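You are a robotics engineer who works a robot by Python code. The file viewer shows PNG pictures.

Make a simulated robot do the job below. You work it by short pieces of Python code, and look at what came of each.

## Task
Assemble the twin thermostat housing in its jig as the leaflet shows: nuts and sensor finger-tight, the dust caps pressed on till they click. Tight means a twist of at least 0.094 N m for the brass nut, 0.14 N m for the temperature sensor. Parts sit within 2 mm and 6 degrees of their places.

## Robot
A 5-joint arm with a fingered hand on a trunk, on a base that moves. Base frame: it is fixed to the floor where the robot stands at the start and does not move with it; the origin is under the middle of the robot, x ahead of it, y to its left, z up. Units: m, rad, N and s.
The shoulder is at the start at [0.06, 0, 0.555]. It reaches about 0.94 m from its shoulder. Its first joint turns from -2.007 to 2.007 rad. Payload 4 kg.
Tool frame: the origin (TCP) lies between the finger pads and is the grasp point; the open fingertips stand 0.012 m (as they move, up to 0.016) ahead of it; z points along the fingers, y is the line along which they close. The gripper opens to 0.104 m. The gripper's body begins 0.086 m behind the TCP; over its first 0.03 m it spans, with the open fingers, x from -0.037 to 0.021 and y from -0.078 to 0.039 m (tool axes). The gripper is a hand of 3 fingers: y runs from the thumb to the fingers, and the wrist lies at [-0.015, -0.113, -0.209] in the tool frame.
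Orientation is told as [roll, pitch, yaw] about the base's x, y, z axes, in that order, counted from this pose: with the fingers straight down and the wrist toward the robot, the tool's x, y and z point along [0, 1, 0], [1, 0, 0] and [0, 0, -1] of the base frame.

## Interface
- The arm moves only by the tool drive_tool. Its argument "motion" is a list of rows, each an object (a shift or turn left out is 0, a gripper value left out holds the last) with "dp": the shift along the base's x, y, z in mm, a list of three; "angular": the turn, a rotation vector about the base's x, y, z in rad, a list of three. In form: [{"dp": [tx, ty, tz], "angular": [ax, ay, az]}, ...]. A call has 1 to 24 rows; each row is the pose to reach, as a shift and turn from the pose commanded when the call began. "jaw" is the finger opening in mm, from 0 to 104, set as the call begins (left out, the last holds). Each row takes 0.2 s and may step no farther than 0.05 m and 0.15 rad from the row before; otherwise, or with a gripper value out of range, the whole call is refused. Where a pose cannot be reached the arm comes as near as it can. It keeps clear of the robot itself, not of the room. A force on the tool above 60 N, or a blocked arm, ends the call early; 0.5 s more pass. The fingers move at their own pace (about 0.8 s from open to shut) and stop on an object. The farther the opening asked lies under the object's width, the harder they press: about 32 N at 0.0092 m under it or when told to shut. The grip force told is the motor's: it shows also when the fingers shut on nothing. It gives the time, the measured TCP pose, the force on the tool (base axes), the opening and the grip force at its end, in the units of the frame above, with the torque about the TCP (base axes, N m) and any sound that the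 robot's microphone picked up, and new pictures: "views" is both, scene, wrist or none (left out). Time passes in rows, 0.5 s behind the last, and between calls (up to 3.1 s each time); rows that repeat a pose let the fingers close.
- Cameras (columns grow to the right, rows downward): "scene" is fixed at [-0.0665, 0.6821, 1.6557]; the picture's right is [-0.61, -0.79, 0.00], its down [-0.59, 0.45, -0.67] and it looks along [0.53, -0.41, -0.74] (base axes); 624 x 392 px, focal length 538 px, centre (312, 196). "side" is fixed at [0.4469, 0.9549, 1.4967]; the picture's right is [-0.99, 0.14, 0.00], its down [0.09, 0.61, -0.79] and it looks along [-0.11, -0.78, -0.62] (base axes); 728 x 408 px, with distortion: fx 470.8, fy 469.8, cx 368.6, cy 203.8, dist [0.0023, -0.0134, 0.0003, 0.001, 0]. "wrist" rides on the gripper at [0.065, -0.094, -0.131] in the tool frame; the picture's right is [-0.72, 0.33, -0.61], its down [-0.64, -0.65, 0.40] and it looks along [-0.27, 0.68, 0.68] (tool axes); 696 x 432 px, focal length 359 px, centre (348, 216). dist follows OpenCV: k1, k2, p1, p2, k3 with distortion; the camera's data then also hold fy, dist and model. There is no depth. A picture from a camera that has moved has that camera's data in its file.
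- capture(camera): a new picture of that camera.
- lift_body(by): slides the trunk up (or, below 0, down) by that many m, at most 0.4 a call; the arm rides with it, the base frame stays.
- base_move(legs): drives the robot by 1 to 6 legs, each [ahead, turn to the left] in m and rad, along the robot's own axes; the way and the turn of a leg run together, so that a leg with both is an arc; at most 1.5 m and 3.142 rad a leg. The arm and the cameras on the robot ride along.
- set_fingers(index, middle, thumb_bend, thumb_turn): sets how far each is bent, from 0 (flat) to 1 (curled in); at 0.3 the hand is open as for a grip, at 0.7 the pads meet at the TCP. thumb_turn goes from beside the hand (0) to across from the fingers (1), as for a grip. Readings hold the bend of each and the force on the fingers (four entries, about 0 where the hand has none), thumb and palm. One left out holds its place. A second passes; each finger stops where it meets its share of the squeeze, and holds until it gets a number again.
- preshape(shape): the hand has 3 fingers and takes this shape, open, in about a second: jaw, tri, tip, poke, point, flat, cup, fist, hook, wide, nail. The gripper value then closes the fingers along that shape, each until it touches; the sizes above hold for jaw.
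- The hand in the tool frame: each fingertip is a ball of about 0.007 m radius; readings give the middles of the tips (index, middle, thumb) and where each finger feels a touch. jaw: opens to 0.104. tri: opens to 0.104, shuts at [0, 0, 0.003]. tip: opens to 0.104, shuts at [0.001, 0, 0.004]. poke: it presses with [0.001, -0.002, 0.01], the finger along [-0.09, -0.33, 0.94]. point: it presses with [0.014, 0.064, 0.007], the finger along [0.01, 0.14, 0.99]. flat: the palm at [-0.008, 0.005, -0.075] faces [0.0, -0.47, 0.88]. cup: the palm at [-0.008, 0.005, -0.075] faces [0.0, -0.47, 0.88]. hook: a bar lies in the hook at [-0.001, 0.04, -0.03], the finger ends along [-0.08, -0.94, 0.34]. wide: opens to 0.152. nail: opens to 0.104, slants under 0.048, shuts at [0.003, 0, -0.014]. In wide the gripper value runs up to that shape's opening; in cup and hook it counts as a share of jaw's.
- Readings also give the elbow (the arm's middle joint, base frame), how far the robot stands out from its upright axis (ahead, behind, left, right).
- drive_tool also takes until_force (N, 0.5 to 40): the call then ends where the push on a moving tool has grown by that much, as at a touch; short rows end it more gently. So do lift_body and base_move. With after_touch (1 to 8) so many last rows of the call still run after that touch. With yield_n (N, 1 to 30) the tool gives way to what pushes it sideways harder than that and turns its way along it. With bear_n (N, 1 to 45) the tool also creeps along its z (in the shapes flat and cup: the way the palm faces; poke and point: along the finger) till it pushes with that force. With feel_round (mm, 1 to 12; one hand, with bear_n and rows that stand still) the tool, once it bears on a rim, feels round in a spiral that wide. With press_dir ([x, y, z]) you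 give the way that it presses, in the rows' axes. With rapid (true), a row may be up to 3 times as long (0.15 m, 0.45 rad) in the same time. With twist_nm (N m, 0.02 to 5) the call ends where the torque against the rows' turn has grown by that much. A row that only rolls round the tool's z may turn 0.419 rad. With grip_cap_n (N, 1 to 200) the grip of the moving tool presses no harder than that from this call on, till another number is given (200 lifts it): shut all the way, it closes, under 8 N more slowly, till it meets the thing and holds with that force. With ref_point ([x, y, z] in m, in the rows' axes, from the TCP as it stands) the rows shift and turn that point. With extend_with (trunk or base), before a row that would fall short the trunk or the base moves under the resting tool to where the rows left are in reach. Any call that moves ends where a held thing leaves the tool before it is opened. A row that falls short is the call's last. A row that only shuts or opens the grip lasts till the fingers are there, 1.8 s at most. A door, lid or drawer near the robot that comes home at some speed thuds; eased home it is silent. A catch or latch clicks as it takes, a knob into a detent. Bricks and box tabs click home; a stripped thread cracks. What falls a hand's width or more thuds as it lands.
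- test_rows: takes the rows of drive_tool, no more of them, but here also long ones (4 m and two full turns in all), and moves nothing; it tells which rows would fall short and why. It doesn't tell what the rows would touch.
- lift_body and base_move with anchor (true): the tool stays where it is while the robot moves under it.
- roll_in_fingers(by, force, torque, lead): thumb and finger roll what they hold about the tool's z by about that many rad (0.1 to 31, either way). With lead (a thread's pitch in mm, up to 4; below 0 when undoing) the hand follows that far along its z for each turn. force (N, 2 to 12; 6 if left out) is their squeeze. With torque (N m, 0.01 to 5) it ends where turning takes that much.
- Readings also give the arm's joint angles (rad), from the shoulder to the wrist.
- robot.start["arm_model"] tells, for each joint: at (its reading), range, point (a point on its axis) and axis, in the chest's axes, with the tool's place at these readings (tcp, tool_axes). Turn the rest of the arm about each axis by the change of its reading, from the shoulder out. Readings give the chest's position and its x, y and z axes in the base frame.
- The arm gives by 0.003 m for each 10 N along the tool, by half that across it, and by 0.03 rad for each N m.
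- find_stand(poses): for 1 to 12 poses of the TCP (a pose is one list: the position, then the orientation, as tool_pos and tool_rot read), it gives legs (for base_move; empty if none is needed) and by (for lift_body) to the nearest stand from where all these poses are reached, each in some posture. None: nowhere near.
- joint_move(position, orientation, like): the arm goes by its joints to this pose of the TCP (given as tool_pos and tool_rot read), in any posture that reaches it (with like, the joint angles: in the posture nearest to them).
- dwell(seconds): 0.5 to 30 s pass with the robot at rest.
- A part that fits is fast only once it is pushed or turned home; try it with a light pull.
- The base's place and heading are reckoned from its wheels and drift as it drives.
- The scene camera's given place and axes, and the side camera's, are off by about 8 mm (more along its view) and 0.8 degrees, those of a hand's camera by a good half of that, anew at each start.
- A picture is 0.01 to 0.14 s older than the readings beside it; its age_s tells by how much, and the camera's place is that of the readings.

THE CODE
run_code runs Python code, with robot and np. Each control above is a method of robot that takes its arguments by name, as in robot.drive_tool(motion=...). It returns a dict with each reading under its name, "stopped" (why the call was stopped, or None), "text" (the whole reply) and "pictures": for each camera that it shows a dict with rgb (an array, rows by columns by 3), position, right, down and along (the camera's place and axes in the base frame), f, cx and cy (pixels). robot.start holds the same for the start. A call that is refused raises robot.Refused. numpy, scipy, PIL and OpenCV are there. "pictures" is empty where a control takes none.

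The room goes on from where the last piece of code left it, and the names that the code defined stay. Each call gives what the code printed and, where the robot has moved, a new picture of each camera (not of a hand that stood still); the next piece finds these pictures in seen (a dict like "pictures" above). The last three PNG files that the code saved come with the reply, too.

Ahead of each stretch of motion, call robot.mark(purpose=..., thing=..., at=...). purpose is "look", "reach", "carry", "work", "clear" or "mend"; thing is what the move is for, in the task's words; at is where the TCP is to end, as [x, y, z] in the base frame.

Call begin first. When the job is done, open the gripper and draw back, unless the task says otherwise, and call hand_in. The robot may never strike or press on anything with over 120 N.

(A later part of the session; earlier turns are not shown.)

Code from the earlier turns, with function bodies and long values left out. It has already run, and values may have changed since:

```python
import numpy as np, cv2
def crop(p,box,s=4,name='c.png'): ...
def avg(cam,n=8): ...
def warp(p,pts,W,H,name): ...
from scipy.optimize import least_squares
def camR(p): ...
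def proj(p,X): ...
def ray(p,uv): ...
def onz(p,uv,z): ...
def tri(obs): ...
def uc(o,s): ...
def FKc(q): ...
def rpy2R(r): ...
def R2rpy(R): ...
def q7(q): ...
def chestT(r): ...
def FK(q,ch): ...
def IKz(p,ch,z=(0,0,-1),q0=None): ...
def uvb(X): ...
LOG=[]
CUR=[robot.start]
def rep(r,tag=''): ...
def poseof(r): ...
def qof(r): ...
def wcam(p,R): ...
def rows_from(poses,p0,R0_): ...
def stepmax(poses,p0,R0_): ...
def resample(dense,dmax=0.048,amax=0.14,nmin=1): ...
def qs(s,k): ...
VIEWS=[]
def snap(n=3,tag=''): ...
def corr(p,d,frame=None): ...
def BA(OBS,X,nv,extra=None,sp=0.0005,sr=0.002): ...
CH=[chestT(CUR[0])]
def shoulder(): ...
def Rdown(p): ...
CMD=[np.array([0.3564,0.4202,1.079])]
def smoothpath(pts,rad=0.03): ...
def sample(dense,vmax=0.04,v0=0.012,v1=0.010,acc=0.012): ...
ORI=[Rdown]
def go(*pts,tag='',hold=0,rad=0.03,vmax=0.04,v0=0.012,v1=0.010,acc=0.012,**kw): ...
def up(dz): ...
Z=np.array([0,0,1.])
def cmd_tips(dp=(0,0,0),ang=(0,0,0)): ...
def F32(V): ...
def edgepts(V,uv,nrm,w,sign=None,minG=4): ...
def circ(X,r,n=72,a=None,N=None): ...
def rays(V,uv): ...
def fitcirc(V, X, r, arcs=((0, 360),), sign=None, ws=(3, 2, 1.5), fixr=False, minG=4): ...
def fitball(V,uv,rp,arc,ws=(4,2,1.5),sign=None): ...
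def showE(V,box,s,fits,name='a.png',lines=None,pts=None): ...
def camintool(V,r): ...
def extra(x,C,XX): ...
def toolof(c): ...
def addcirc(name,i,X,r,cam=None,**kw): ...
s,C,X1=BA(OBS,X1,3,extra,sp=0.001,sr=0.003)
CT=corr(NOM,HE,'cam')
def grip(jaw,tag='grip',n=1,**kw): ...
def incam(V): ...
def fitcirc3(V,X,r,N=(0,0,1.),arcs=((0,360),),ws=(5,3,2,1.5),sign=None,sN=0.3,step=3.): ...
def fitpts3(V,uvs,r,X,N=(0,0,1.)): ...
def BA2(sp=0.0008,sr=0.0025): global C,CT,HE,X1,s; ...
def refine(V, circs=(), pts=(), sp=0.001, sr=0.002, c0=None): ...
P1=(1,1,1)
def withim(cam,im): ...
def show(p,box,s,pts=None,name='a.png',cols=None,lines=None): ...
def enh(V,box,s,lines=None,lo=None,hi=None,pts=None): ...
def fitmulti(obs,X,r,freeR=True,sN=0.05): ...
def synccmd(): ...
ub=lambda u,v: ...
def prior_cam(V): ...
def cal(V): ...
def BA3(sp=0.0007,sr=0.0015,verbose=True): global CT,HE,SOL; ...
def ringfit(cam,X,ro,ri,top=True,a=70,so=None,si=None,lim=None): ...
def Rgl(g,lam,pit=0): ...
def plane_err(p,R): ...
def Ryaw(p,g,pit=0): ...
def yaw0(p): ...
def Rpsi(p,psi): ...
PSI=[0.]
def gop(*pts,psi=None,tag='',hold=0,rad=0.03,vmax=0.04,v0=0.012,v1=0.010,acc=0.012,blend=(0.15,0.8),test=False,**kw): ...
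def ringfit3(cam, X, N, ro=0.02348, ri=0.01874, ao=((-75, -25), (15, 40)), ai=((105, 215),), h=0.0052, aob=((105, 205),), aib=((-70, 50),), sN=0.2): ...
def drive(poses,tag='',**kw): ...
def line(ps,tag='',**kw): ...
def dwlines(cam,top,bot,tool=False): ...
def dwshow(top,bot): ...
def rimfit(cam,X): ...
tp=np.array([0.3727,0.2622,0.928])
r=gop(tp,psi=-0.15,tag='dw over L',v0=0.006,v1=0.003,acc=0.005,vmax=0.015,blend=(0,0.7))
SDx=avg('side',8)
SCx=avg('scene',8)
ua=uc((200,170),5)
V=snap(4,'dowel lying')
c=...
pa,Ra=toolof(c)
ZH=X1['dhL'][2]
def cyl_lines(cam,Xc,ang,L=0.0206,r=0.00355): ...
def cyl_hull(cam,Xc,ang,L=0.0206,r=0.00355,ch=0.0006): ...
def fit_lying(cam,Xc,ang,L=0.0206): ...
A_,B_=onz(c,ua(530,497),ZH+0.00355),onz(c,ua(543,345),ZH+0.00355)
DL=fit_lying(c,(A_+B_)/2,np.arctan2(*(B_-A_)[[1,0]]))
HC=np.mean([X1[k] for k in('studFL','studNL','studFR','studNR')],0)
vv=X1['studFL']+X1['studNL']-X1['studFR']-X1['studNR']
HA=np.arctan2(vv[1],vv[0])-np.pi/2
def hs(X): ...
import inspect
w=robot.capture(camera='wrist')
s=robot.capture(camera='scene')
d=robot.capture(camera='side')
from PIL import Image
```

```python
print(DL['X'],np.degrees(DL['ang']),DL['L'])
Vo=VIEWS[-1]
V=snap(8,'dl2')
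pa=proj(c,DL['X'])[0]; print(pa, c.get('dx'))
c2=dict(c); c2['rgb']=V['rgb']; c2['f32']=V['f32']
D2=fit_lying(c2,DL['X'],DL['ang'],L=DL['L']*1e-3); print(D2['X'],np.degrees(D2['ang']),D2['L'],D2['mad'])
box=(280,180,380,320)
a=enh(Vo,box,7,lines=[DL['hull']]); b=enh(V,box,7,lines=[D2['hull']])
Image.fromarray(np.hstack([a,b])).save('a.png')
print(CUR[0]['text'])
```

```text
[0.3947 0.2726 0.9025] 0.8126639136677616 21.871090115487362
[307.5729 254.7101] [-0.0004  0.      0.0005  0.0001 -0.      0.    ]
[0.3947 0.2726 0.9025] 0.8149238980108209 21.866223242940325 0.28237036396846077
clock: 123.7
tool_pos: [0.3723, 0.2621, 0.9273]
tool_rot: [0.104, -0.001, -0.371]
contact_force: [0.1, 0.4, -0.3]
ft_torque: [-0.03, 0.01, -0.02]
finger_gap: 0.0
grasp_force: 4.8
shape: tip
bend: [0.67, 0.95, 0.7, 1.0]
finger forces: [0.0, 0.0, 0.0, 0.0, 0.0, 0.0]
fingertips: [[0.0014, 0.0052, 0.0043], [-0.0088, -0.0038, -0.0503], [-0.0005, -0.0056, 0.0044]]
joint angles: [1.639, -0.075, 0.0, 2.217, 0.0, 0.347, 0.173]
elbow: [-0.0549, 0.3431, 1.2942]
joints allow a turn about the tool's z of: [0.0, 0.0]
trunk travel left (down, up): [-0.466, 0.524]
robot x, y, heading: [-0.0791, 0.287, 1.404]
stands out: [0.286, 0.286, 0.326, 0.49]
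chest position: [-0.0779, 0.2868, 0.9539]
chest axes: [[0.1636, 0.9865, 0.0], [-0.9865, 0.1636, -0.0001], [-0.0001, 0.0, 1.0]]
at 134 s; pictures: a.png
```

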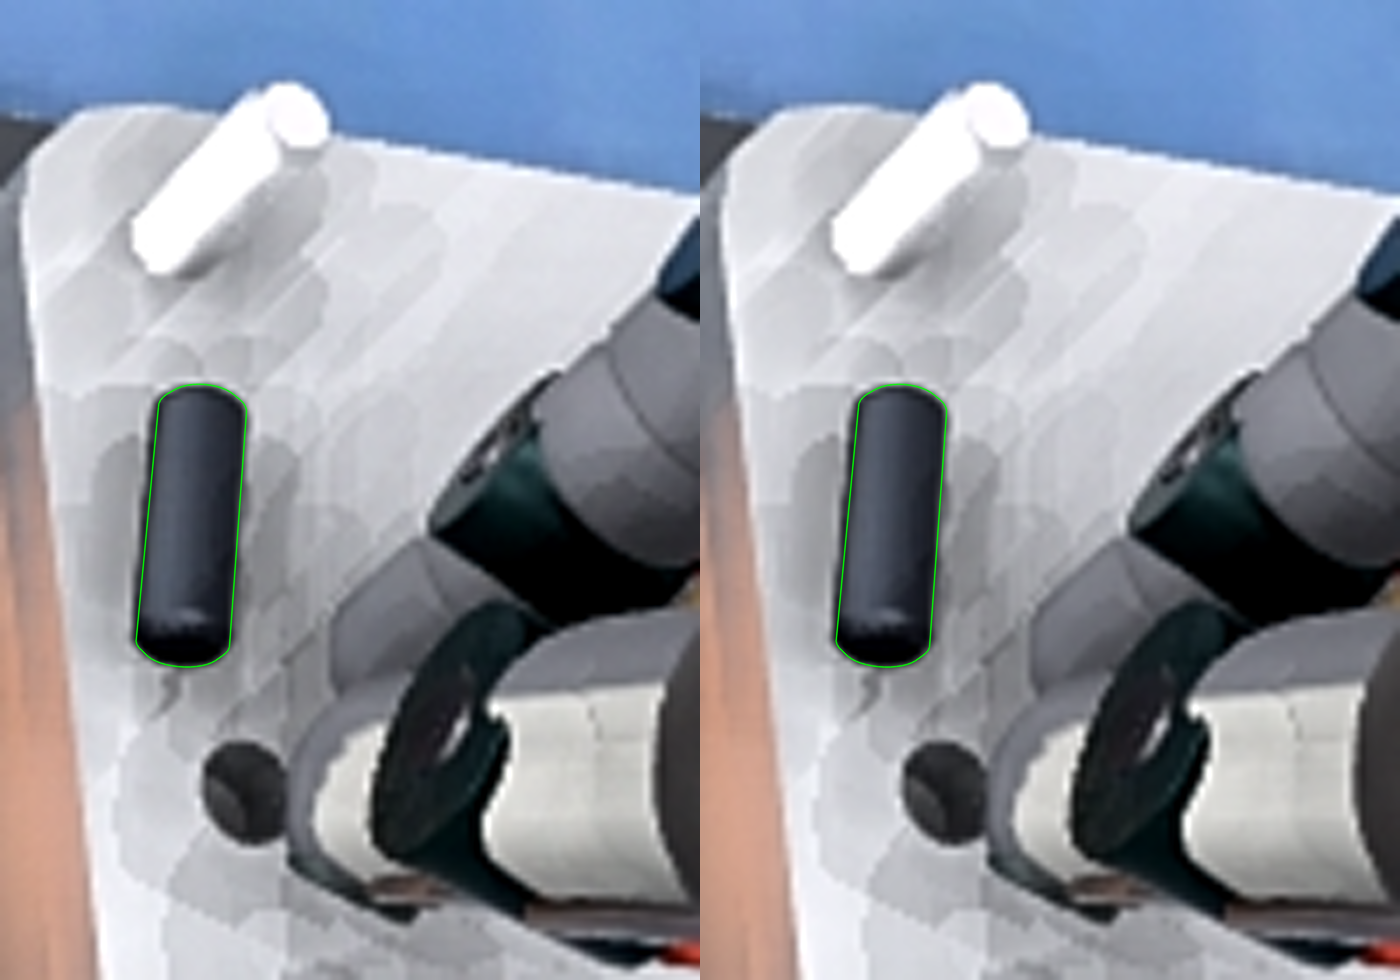

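```python
for tag,r in LOG:
    if 'fingertips' in r: print(f"{tag[:22]:22s}",r['shape'][:5],r['finger_gap'],r['grasp_force'],r['bend'],(np.array(r['fingertips'])*1e3).round(1).tolist(),r['tool_pos'][2])
print([(i,v['tag'],v['r']['shape'],v['r']['finger_gap']) for i,v in enumerate(VIEWS)])
```

```text
tip 0.0208 0.1 [0.6, 0.94, 0.62, 1.0] [[-0.3, 17.2, 4.5], [-9.2, -3.6, -47.7], [0.3, -19.0, 2.8]] 0.9094
hover or1              tip 0.0581 0.1 [0.47, 0.93, 0.48, 1.0] [[0.6, 36.6, 4.5], [-8.0, -3.3, -47.2], [0.0, -37.4, 3.4]] 0.8998
touch                  tip 0.0519 0.0 [0.5, 0.93, 0.5, 1.0] [[-0.4, 32.8, 3.6], [-8.0, -3.3, -47.2], [-0.1, -33.7, 2.7]] 0.8701
ease                   tip 0.0519 0.0 [0.5, 0.93, 0.5, 1.0] [[-0.4, 32.8, 3.6], [-8.0, -3.3, -47.2], [-0.1, -33.7, 2.7]] 0.8698
grip                   tip 0.0424 4.0 [0.54, 0.97, 0.54, 1.0] [[0.0, 28.3, 3.9], [-9.7, -2.9, -53.5], [0.0, -29.9, 2.6]] 0.8703
lift                   tip 0.0256 0.1 [0.6, 0.93, 0.6, 1.0] [[0.6, 19.3, 4.0], [-9.1, -4.3, -47.2], [0.4, -21.3, 2.8]] 0.8832
rise                   tip 0.0423 0.1 [0.52, 0.93, 0.54, 1.0] [[0.6, 28.8, 3.8], [-8.7, -2.5, -47.5], [0.4, -30.4, 3.5]] 0.905
nail                   nail 0.1038 0.1 [0.31, 0.93, 0.3, 0.97] [[0.4, 58.2, 2.4], [-8.7, -2.5, -47.5], [0.3, -59.3, 2.1]] 0.9047
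lower                  nail 0.0538 0.1 [0.59, 0.94, 0.38, 1.0] [[0.0, 30.3, -11.4], [-8.5, -2.6, -48.3], [0.0, -34.5, -9.5]] 0.893
hover or2              nail 0.0496 0.1 [0.59, 0.93, 0.38, 1.0] [[0.9, 32.2, -13.3], [-8.5, -2.6, -48.3], [0.5, -32.1, -13.0]] 0.8716
down                   nail 0.0496 0.1 [0.59, 0.93, 0.38, 1.0] [[0.9, 32.2, -13.3], [-8.5, -2.6, -48.3], [0.5, -32.1, -13.0]] 0.8553
press                  nail 0.0489 0.0 [0.59, 0.93, 0.38, 1.0] [[0.9, 32.2, -13.3], [-8.5, -2.6, -48.3], [-0.2, -31.9, -13.5]] 0.8525
grip                   nail 0.0425 5.3 [0.64, 0.95, 0.41, 1.0] [[1.2, 28.1, -13.9], [-9.6, -3.5, -50.3], [1.6, -29.7, -14.9]] 0.852
lift                   nail 0.0424 4.5 [0.64, 1.0, 0.42, 1.0] [[1.2, 28.1, -13.9], [-9.3, -2.9, -56.7], [1.6, -29.7, -14.9]] 0.8684
ring over R            nail 0.0422 5.0 [0.64, 1.0, 0.42, 1.0] [[1.2, 28.1, -13.9], [-9.3, -2.9, -56.7], [1.8, -27.9, -14.8]] 0.901
dip                    nail 0.0422 4.7 [0.64, 1.0, 0.42, 1.0] [[1.2, 28.1, -13.9], [-9.3, -2.9, -56.7], [1.8, -27.9, -14.8]] 0.8979
set                    nail 0.0422 4.9 [0.64, 1.0, 0.42, 1.0] [[1.2, 28.1, -13.9], [-9.3, -2.9, -56.7], [1.8, -27.9, -14.8]] 0.8938
release                nail 0.0486 0.0 [0.6, 1.0, 0.39, 1.0] [[1.2, 31.3, -14.7], [-9.3, -2.9, -56.7], [1.1, -31.0, -14.5]] 0.8948
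over or1               nail 0.0493 0.1 [0.59, 0.93, 0.38, 1.0] [[1.3, 31.8, -13.4], [-9.1, -3.2, -47.8], [1.5, -33.1, -13.7]] 0.8645
drag                   nail 0.0493 0.1 [0.59, 0.93, 0.38, 1.0] [[1.3, 31.8, -13.4], [-9.1, -3.2, -47.8], [1.5, -33.1, -13.7]] 0.8671
down                   nail 0.0493 0.1 [0.59, 0.93, 0.38, 1.0] [[1.3, 31.8, -13.4], [-9.1, -3.2, -47.8], [1.5, -33.1, -13.7]] 0.8549
press                  nail 0.049 0.1 [0.59, 0.93, 0.38, 1.0] [[0.8, 30.3, -13.2], [-9.1, -3.2, -47.8], [1.1, -31.8, -14.2]] 0.8521
grip                   nail 0.0423 5.0 [0.63, 0.95, 0.42, 1.0] [[0.6, 28.5, -13.8], [-8.7, -2.5, -50.0], [0.5, -28.6, -14.8]] 0.8519
lift                   nail 0.0421 4.9 [0.64, 0.99, 0.42, 1.0] [[0.6, 28.5, -13.8], [-8.4, -2.8, -55.3], [0.5, -28.6, -14.8]] 0.8672
ring over L            nail 0.0398 2.5 [0.65, 1.0, 0.42, 1.0] [[0.9, 27.4, -14.0], [-8.8, -1.9, -57.0], [0.9, -27.8, -14.5]] 0.9017
set                    nail 0.0399 2.6 [0.65, 0.97, 0.43, 1.0] [[0.9, 27.4, -14.0], [-8.8, -3.6, -53.5], [1.5, -28.2, -16.0]] 0.8965
centre                 nail 0.0399 3.2 [0.64, 0.97, 0.43, 1.0] [[0.9, 27.4, -14.0], [-8.8, -3.6, -53.5], [1.3, -27.9, -15.4]] 0.8951
release                nail 0.0491 0.0 [0.59, 0.94, 0.38, 1.0] [[1.3, 30.6, -12.8], [-8.7, -3.0, -47.7], [1.0, -32.0, -14.2]] 0.8952
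rise                   nail 0.0491 0.1 [0.59, 0.93, 0.38, 1.0] [[1.3, 30.6, -12.8], [-8.5, -4.1, -46.7], [1.0, -32.0, -14.2]] 0.9459
tip                    tip 0.0916 0.0 [0.32, 0.93, 0.33, 0.97] [[0.2, 58.6, 2.0], [-8.5, -4.1, -46.7], [1.4, -59.2, 2.7]] 0.9454
hover dw1              tip 0.0196 0.1 [0.62, 0.93, 0.63, 1.0] [[-0.3, 17.9, 3.8], [-8.5, -4.1, -46.7], [-0.5, -18.2, 3.0]] 0.8944
down                   tip 0.0153 0.0 [0.62, 0.93, 0.63, 1.0] [[0.3, 16.0, 4.3], [-9.4, -4.9, -48.2], [-0.5, -18.2, 3.0]] 0.879
grip                   tip 0.0003 6.9 [0.67, 0.97, 0.68, 1.0] [[0.6, 7.1, 4.5], [-9.6, -5.2, -52.7], [0.3, -10.6, 3.5]] 0.8794
lift                   tip 0.0018 7.0 [0.68, 1.0, 0.68, 1.0] [[1.8, 7.0, 4.1], [-8.8, -2.6, -58.0], [0.3, -10.6, 3.5]] 0.9339
dw over R              tip 0.0 6.8 [0.66, 1.0, 0.7, 1.0] [[0.9, 7.6, 4.3], [-8.8, -2.6, -58.0], [3.8, -9.5, 5.2]] 0.9246
insert                 tip 0.0 6.9 [0.66, 1.0, 0.7, 1.0] [[0.4, 7.1, 4.9], [-8.8, -2.6, -58.0], [0.2, -9.6, 3.4]] 0.9138
home                   tip 0.0 6.8 [0.66, 1.0, 0.7, 1.0] [[0.4, 7.1, 4.9], [-8.8, -2.6, -58.0], [0.2, -9.6, 3.4]] 0.9135
release                tip 0.0161 0.0 [0.64, 0.93, 0.63, 1.0] [[0.1, 13.9, 3.8], [-9.6, -3.2, -48.3], [-0.8, -15.1, 2.6]] 0.9122
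hover dw2              tip 0.0204 0.1 [0.62, 0.93, 0.62, 1.0] [[0.5, 16.8, 4.1], [-9.3, -3.9, -46.8], [0.6, -17.4, 3.2]] 0.8923
down                   tip 0.0116 0.0 [0.63, 0.93, 0.65, 1.0] [[-0.5, 14.3, 4.0], [-9.3, -3.9, -46.8], [-0.4, -16.3, 2.6]] 0.8794
grip                   tip 0.0002 4.4 [0.66, 0.96, 0.7, 1.0] [[1.0, 8.9, 4.4], [-8.5, -3.4, -52.3], [0.2, -9.2, 4.2]] 0.8798
dw over L              tip 0.0002 4.3 [0.67, 0.99, 0.7, 1.0] [[2.2, 8.2, 5.2], [-9.0, -1.4, -56.9], [0.2, -9.2, 4.2]] 0.9265
insert                 tip 0.0002 5.4 [0.67, 0.99, 0.7, 1.0] [[2.2, 8.2, 5.2], [-9.0, -1.4, -56.9], [0.9, -9.0, 4.3]] 0.913
home                   tip 0.0002 4.7 [0.67, 0.99, 0.7, 1.0] [[2.2, 8.2, 5.2], [-9.0, -1.4, -56.9], [0.9, -9.0, 4.3]] 0.9123
release                tip 0.0204 4.7 [0.63, 0.94, 0.62, 1.0] [[-0.2, 16.2, 3.6], [-9.0, -4.0, -48.1], [-0.2, -15.9, 2.6]] 0.9124
rise                   tip 0.0141 1.2 [0.68, 0.98, 0.65, 1.0] [[0.8, 10.0, 2.5], [-8.1, -3.7, -55.5], [0.2, -11.7, 2.5]] 0.9757
grip                   tip 0.0 4.3 [0.67, 0.94, 0.7, 1.0] [[1.4, 5.2, 4.3], [-8.8, -3.8, -50.3], [0.3, -6.9, 3.1]] 0.9754
dw over L              tip 0.0 4.8 [0.67, 0.95, 0.7, 1.0] [[1.4, 5.2, 4.3], [-8.8, -3.8, -50.3], [-0.5, -5.6, 4.4]] 0.9273
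[(0, 'tray1', 'jaw', 0.0404), (1, 'th1', 'jaw', 0.0318), (2, 'th1 open', 'jaw', 0.0301), (3, 'th1 held in cup', 'jaw', 0.0077), (4, 'th1 lifted', 'jaw', 0.0052), (5, 'over boreR', 'jaw', 0.0045), (6, 'flange above rim', 'jaw', 0.0045), (7, 'seated', 'jaw', 0.0045), (8, 'seated', 'jaw', 0.0044), (9, 'th1 placed', 'jaw', 0.0267), (10, 'housing right, open', 'tip', 0.1035), (11, 'th2', 'tip', 0.0306), (12, 'th2 open', 'tip', 0.0253), (13, 'th2 held in cup', 'tip', 0.0052), (14, 'over boreL', 'tip', 0.0057), (15, 'th2 seated', 'tip', 0.0058), (16, 'or1', 'tip', 0.0581), (17, 'or1 touch', 'tip', 0.0519), (18, 'or1 open', 'tip', 0.0519), (19, 'or1 held', 'tip', 0.0424), (20, 'or1 lifted', 'tip', 0.0256), (21, 'nail52', 'nail', 0.0538), (22, 'or2', 'nail', 0.0496), (23, 'or2 nails down', 'nail', 0.0489), (24, 'or2 held', 'nail', 0.0425), (25, 'or2 lifted', 'nail', 0.0424), (26, 'ring over R', 'nail', 0.0422), (27, 'ring dip', 'nail', 0.0422), (28, 'ring set', 'nail', 0.0422), (29, 'ring released', 'nail', 0.0486), (30, 'or1 hook', 'nail', 0.0493), (31, 'or1 dragged', 'nail', 0.0493), (32, 'or1 held', 'nail', 0.0423), (33, 'or1 lifted', 'nail', 0.0421), (34, 'ring over L', 'nail', 0.0398), (35, 'ring set', 'nail', 0.0399), (36, 'ring released', 'nail', 0.0491), (37, 'housing with rings', 'nail', 0.0491), (38, 'dw1', 'tip', 0.0196), (39, 'dw1 open', 'tip', 0.0153), (40, 'dw1 held', 'tip', 0.0003), (41, 'dw1 lifted', 'tip', 0.0018), (42, 'dw over R', 'tip', 0.0), (43, 'dw in R', 'tip', 0.0), (44, 'dwR released', 'tip', 0.0161), (45, 'dw2', 'tip', 0.0204), (46, 'dw2 open', 'tip', 0.0116), (47, 'dw2 held', 'tip', 0.0002), (48, 'dw over L', 'tip', 0.0002), (49, 'dw in L', 'tip', 0.0002), (50, 'dowels in', 'tip', 0.0141), (51, 'dw over L', 'tip', 0.0), (52, 'dowel lying', 'tip', 0.0),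 (53, 'dl2', 'tip', 0.0)]
at 134 s; pictures: none, as the robot has not moved
```

```python
ims=[show(VIEWS[i],(200,120,560,400),2,name=None) for i in (21,23,25,37)]
Image.fromarray(np.vstack([np.hstack(ims[:2]),np.hstack(ims[2:])])).save('a.png')
sd=avg('side',8); sc=avg('scene',8)
a=show(sd,(300,120,430,260),7,name=None); Image.fromarray(a).save('b.png')
Image.fromarray(show(VIEWS[10],(0,0,696,432),2,name=None)).save('c.png')
```

```text
at 137 s; pictures: a.png, b.png, c.png
```

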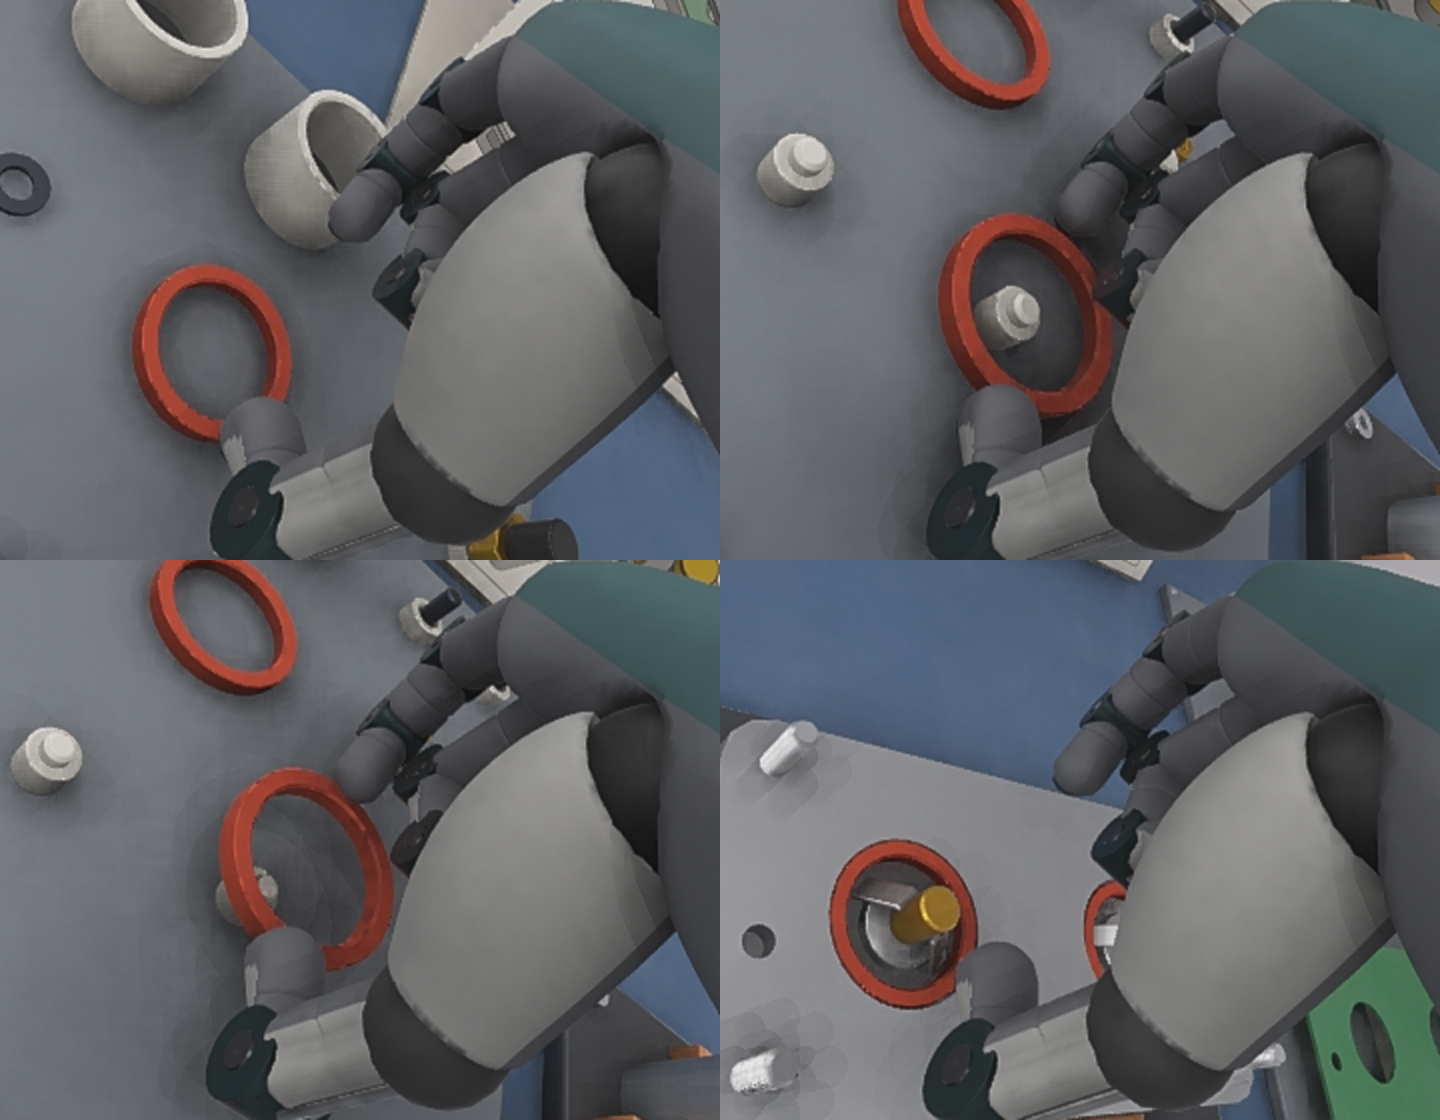

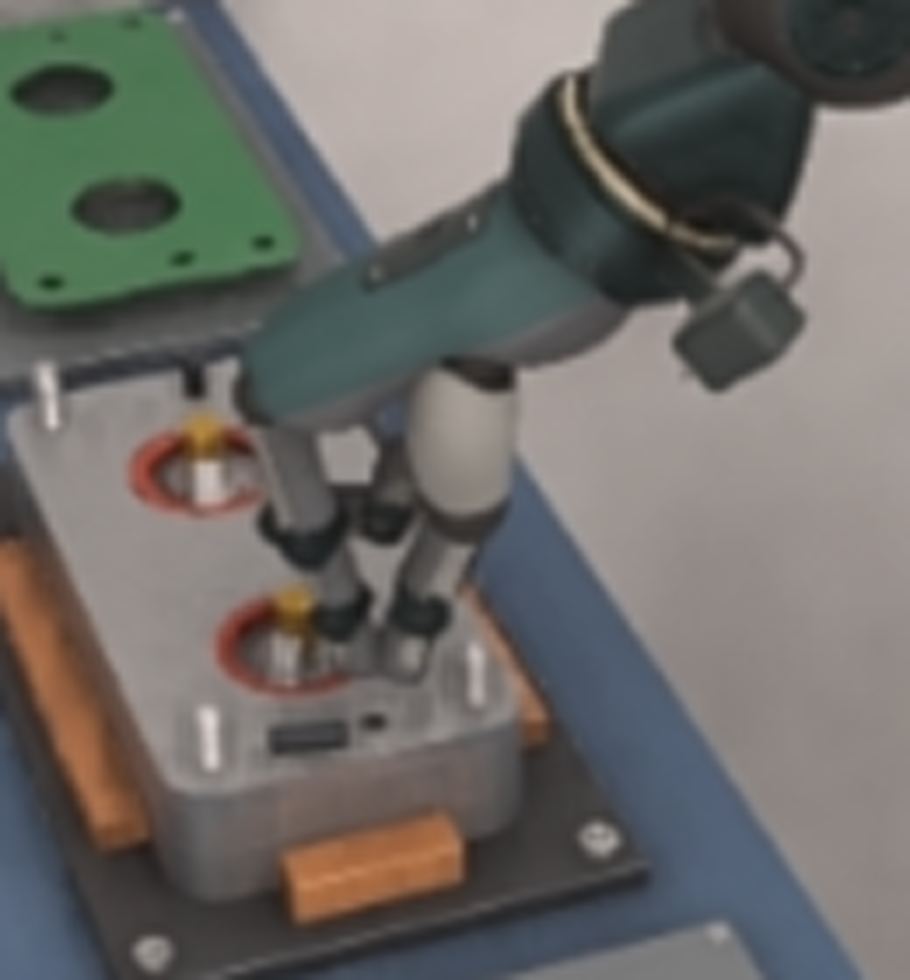

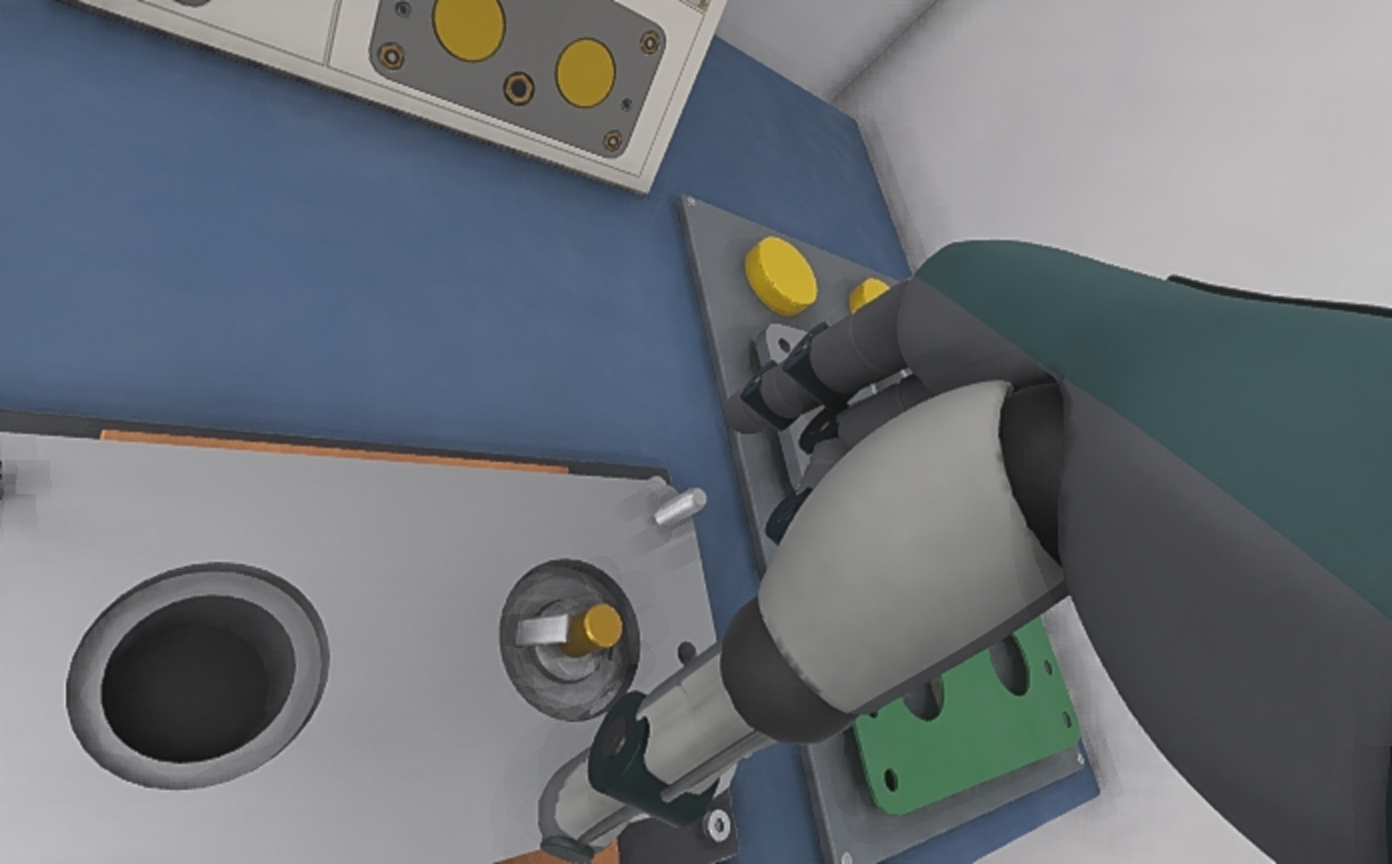

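```python
def onx(uv,x,cam=None):
    cam=cam or CT; d=ray(cam,uv); d=np.array(d).reshape(-1)[-3:]; return cam['position']+d*(x-cam['position'][0])/d[0]
print(CT.keys(), CT['position'])
for i,box in ((37,(330,130,470,330)),(37,(270,300,420,432)),(53,(300,180,450,340))):
    pass
a=enh(VIEWS[37],(340,130,480,300),6,lo=10,hi=130); b=enh(VIEWS[53],(310,170,450,340),6,lo=10,hi=150)
Image.fromarray(np.hstack([a,b])).save('a.png')
a=enh(VIEWS[23],(345,190,415,260),10,lo=20,hi=110); b=enh(VIEWS[37],(345,190,415,260),10,lo=20,hi=170)
a2=enh(VIEWS[23],(295,300,365,370),10,lo=20,hi=130); b2=enh(VIEWS[37],(295,300,365,370),10,lo=20,hi=170)
Image.fromarray(np.vstack([np.hstack([a,b]),np.hstack([a2,b2])])).save('b.png')
```

```text
dict_keys(['position', 'right', 'down', 'along', 'f', 'cx', 'cy']) [ 0.0654 -0.0975 -0.1278]
at 137 s; pictures: a.png, b.png
```

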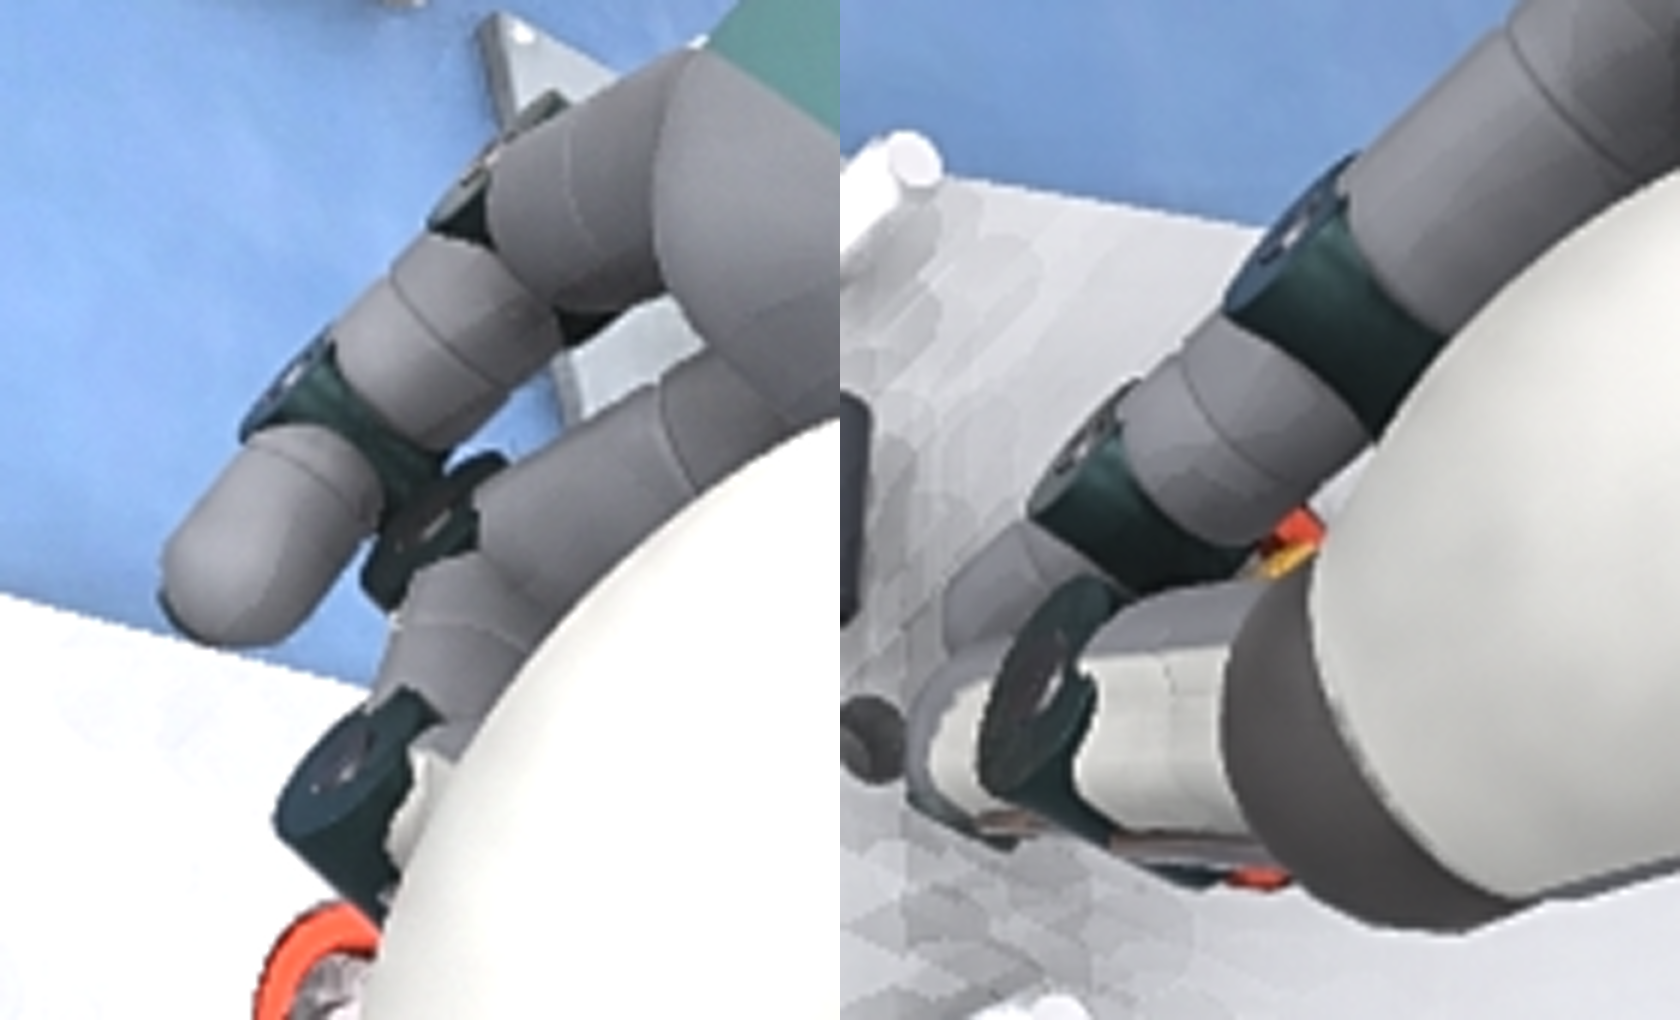

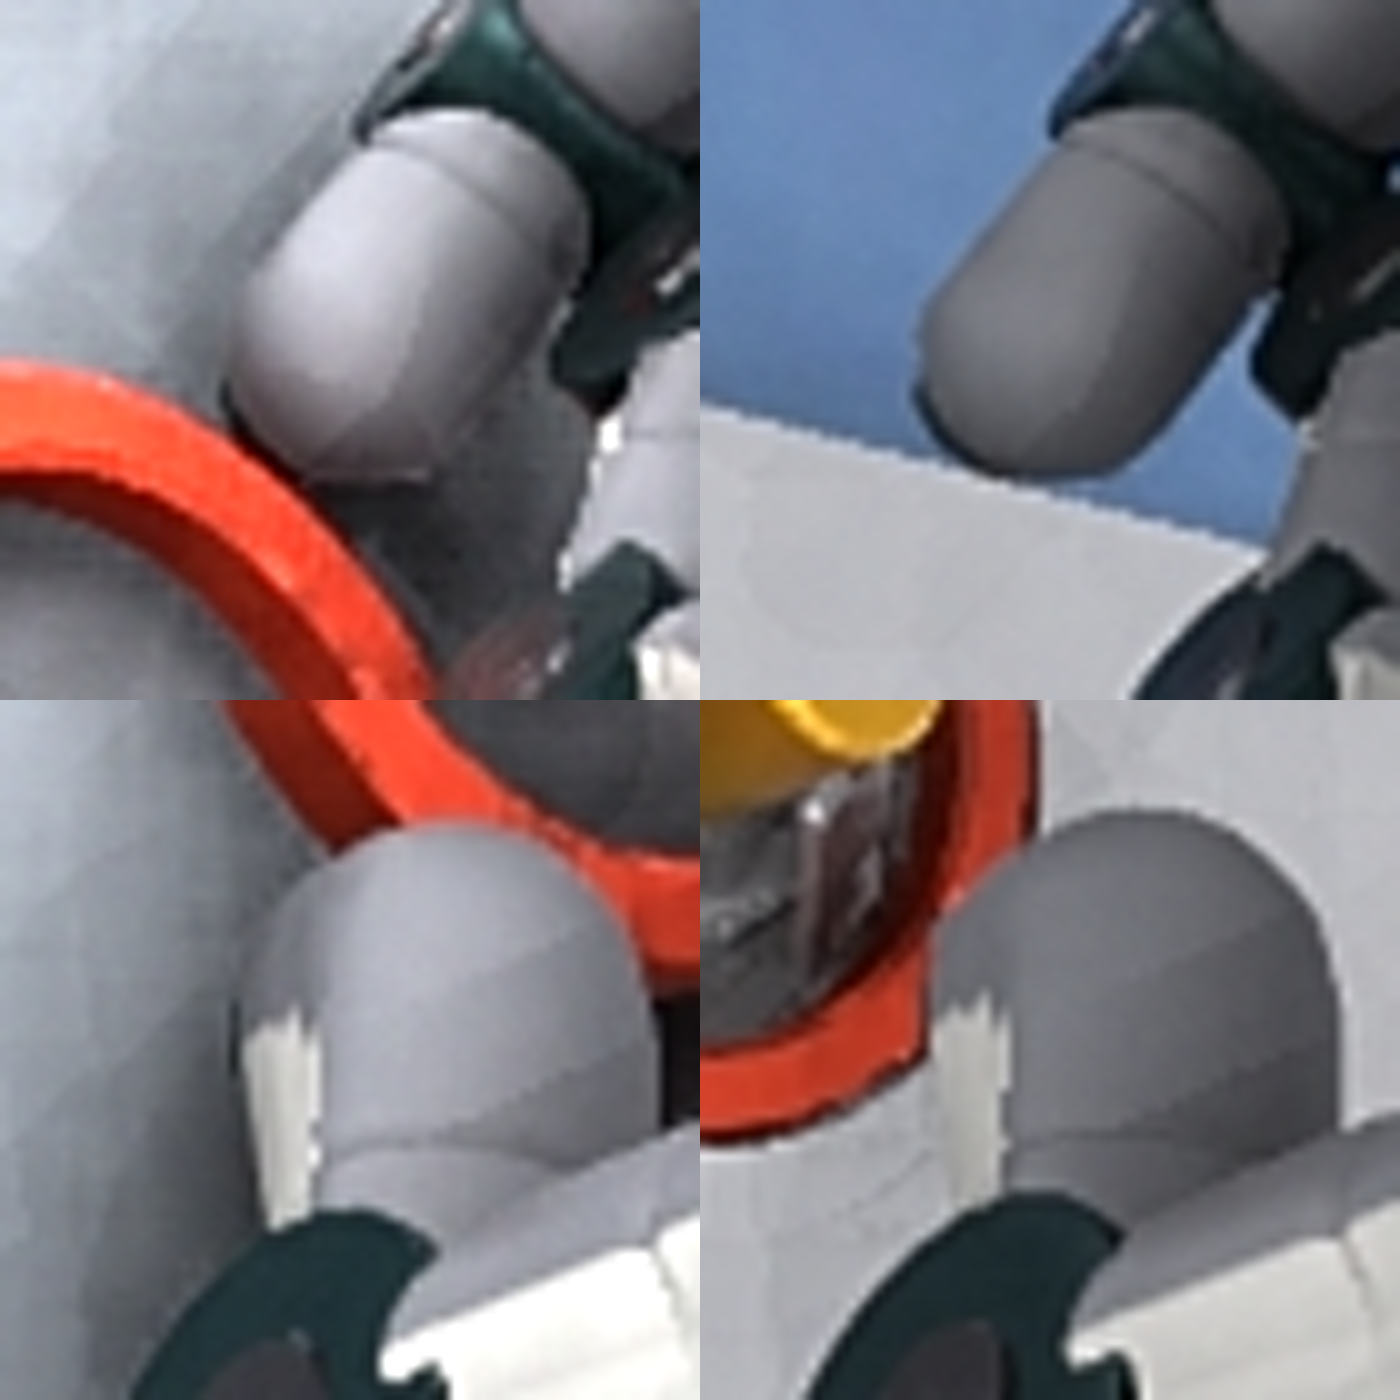

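```python
A=uc((340,130),6); Bq=uc((310,170),6)
def pr(n,uv,xs): print(n,[(np.round(onx(uv,x*1e-3)*1e3,1)).tolist() for x in xs])
pr('nail49 idx PIP',A(485,165),(16,19)); pr('nail49 idx DIP',A(290,385),(11,13)); pr('nail49 idx tip',A(228,578),(1,))
pr('mid PIP',A(430,530),(-1,-3,-5)); pr('mid DIP',A(335,772),(0,-2,-4))
pr('tip0 idx PIP',Bq(1288-840,238),(16,19)); pr('tip0 idx DIP',Bq(1080-840,445),(11,13)); pr('tip0 thumb IP',Bq(1042-840,680),(9,11))
pr('nail49 thumb IP',(200+(962-720)/2,120+(1052-560)/2),(9,11))
# side view overlay
sdc=withim('side',sd); pa,Ra=toolof(c)
D=uc((300,120),7)
def side_on_x(uv,x):
    d=ray(sdc,uv); o=Ra.T@(sdc['position']-pa); dd=Ra.T@d; return np.round((o+dd*(x*1e-3-o[0])/dd[0])*1e3,1)
for n,uv,x in (('iMCP',(265,385),14),('iPIP',(310,535),8),('iDIP',(342,612),3),('itip',(362,652),1),('tCMC',(478,368),0),('tMCP',(462,522),0),('tIP',(422,612),0),('ttip',(400,660),0),('mPIP',(285,520),-12),('mDIP',(385,520),-10),('mtip',(392,452),-9),('cam',(740,330),65)):
    print(n,side_on_x(D(*uv),x))
```

```text
nail49 idx PIP [[16.0, 39.7, -50.9], [19.0, 31.4, -55.5]]
nail49 idx DIP [[11.0, 36.3, -26.3], [13.0, 31.4, -30.1]]
nail49 idx tip [[1.0, 31.5, -10.5]]
mid PIP [[-1.0, 25.4, -33.9], [-3.0, 29.1, -31.1], [-5.0, 32.8, -28.2]]
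mid DIP [[0.0, -0.6, -33.1], [-2.0, 2.4, -30.2], [-4.0, 5.4, -27.3]]
tip0 idx PIP [[16.0, 11.8, -37.8], [19.0, 5.2, -43.3]]
tip0 idx DIP [[11.0, 9.8, -10.0], [13.0, 5.8, -14.3]]
tip0 thumb IP [[9.0, -14.4, -16.0], [11.0, -17.4, -20.0]]
nail49 thumb IP [[9.0, -51.8, -24.4], [11.0, -53.4, -28.0]]
iMCP [ 14.   28.5 -81.8]
iPIP [  8.   18.2 -34.3]
iDIP [ 3.  10.6 -8.1]
itip [1.  5.4 5.3]
tCMC [  0.  -25.2 -88.1]
tMCP [  0.  -21.9 -40.8]
tIP [  0.  -11.3 -10.3]
ttip [ 0.  -5.2  6.6]
mPIP [-12.   31.6 -25.4]
mDIP [-10.    2.3 -31.6]
mtip [ -9.    0.3 -53.9]
cam [  65.  -103.1 -143.3]
at 137 s; pictures: none, as the robot has not moved
```

```python
SCa=avg('scene',8); SDa=avg('side',8)
robot.mark(purpose='mend',thing='dowel pin',at=[0.3947,0.2726,0.90])
r=gop(up(0.065),psi=0.0,tag='rise',vmax=0.03)
Va=snap(4,'before base move'); Va['ch']=CH[0]; prior_cam(Va)
for v in VIEWS:
    if 'prior' not in v and 'ch' not in v: v['ch']=CH[0]
CH_old=CH[0]
r=rep(robot.base_move(legs=[[-0.36,0.0]]),'base back'); print(r['robot x, y, heading'],r['chest position'],r['joint angles'])
```

```text
rise | clock=142.5 pos=[0.3725, 0.2631, 0.9923] rot=[0.002, 0.0, -0.222] force=[-0.1, -0.3, 0.6] torque=[0.02, 0.01, 0.04] gap=0.0 grip=4.9  
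    joints allow a turn about the tool's z of: [0.0, 0.0]
base back | clock=145.4 pos=[0.3121, -0.1043, 0.9919] rot=[0.002, 0.003, -0.225] force=[0.1, 0.1, -0.8] torque=[0.01, -0.02, 0.01] gap=0.0 grip=4.5  
[-0.1398, -0.0795, 1.405] [-0.1388, -0.0799, 0.9537] [1.625, -0.136, 0.0, 2.075, 0.0, 0.559, 0.003]
at 145 s; pictures: scene, wrist, side
```

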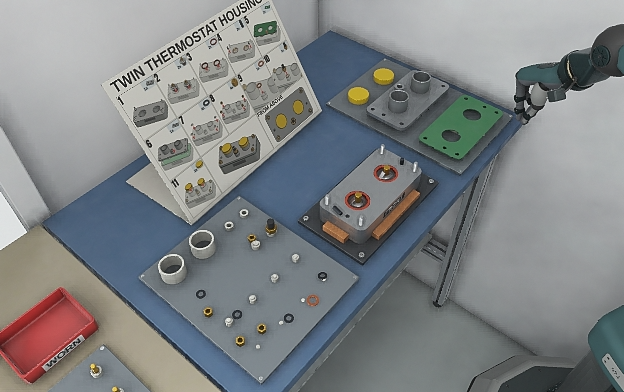

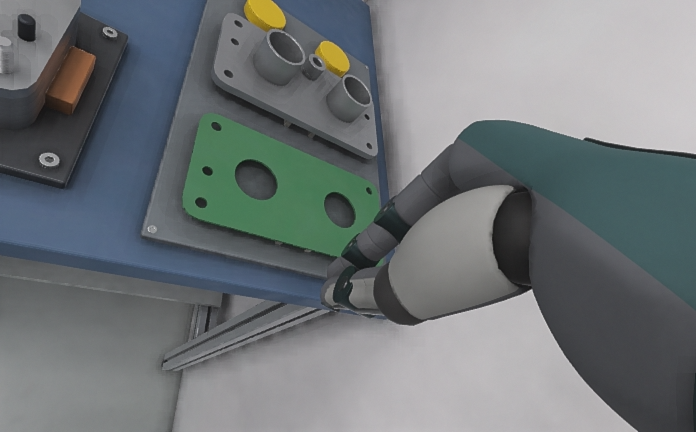

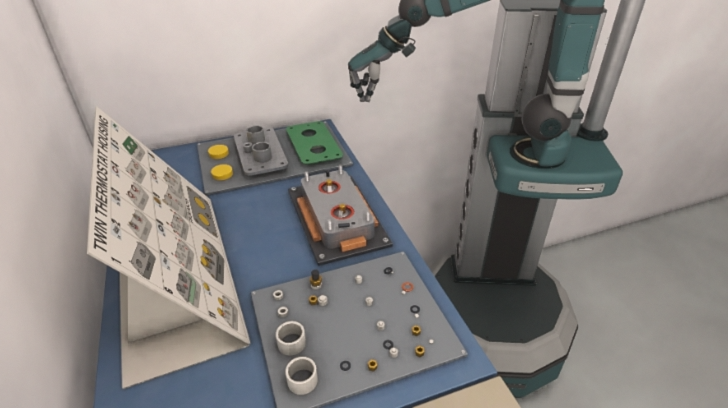

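```python
CH[0]=chestT(CUR[0]); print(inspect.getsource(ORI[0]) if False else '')
ORI[0]=lambda p:Rpsi(p,PSI[0])
V1=snap(6,'tray2 tip'); V1['ch']=CH[0]
r=rep(robot.preshape(shape='nail'),'nail'); print(r['fingertips'],r['chest position'],r['robot x, y, heading'])
V2=snap(8,'tray2 nail'); V2['ch']=CH[0]
SC2=avg('scene',10); SD2=avg('side',10)
chs=[chestT(LOG[-k][1]) for k in (1,2)]; print(chs)
Image.fromarray(show(V2,(0,0,420,300),3,name=None,pts=proj(cal(V2),np.array([X1[k] for k in ('gFL','gdL','gFR','t2c','covNL','covdL','covFL','covNR','studNR','dhR','capL','capR')])))).save('a.png')
```

```text
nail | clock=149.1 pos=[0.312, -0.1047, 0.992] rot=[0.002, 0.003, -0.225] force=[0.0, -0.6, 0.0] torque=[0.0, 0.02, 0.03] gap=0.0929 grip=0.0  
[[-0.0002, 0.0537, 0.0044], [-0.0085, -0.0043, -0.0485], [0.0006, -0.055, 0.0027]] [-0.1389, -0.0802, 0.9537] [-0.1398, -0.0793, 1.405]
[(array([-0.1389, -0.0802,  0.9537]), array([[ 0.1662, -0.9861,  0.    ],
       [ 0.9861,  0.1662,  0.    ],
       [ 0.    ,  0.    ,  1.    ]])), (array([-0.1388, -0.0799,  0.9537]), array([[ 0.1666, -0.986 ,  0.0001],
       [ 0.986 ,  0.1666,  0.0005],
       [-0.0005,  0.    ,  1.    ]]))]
at 149 s; pictures: scene, wrist, side, a.png
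```

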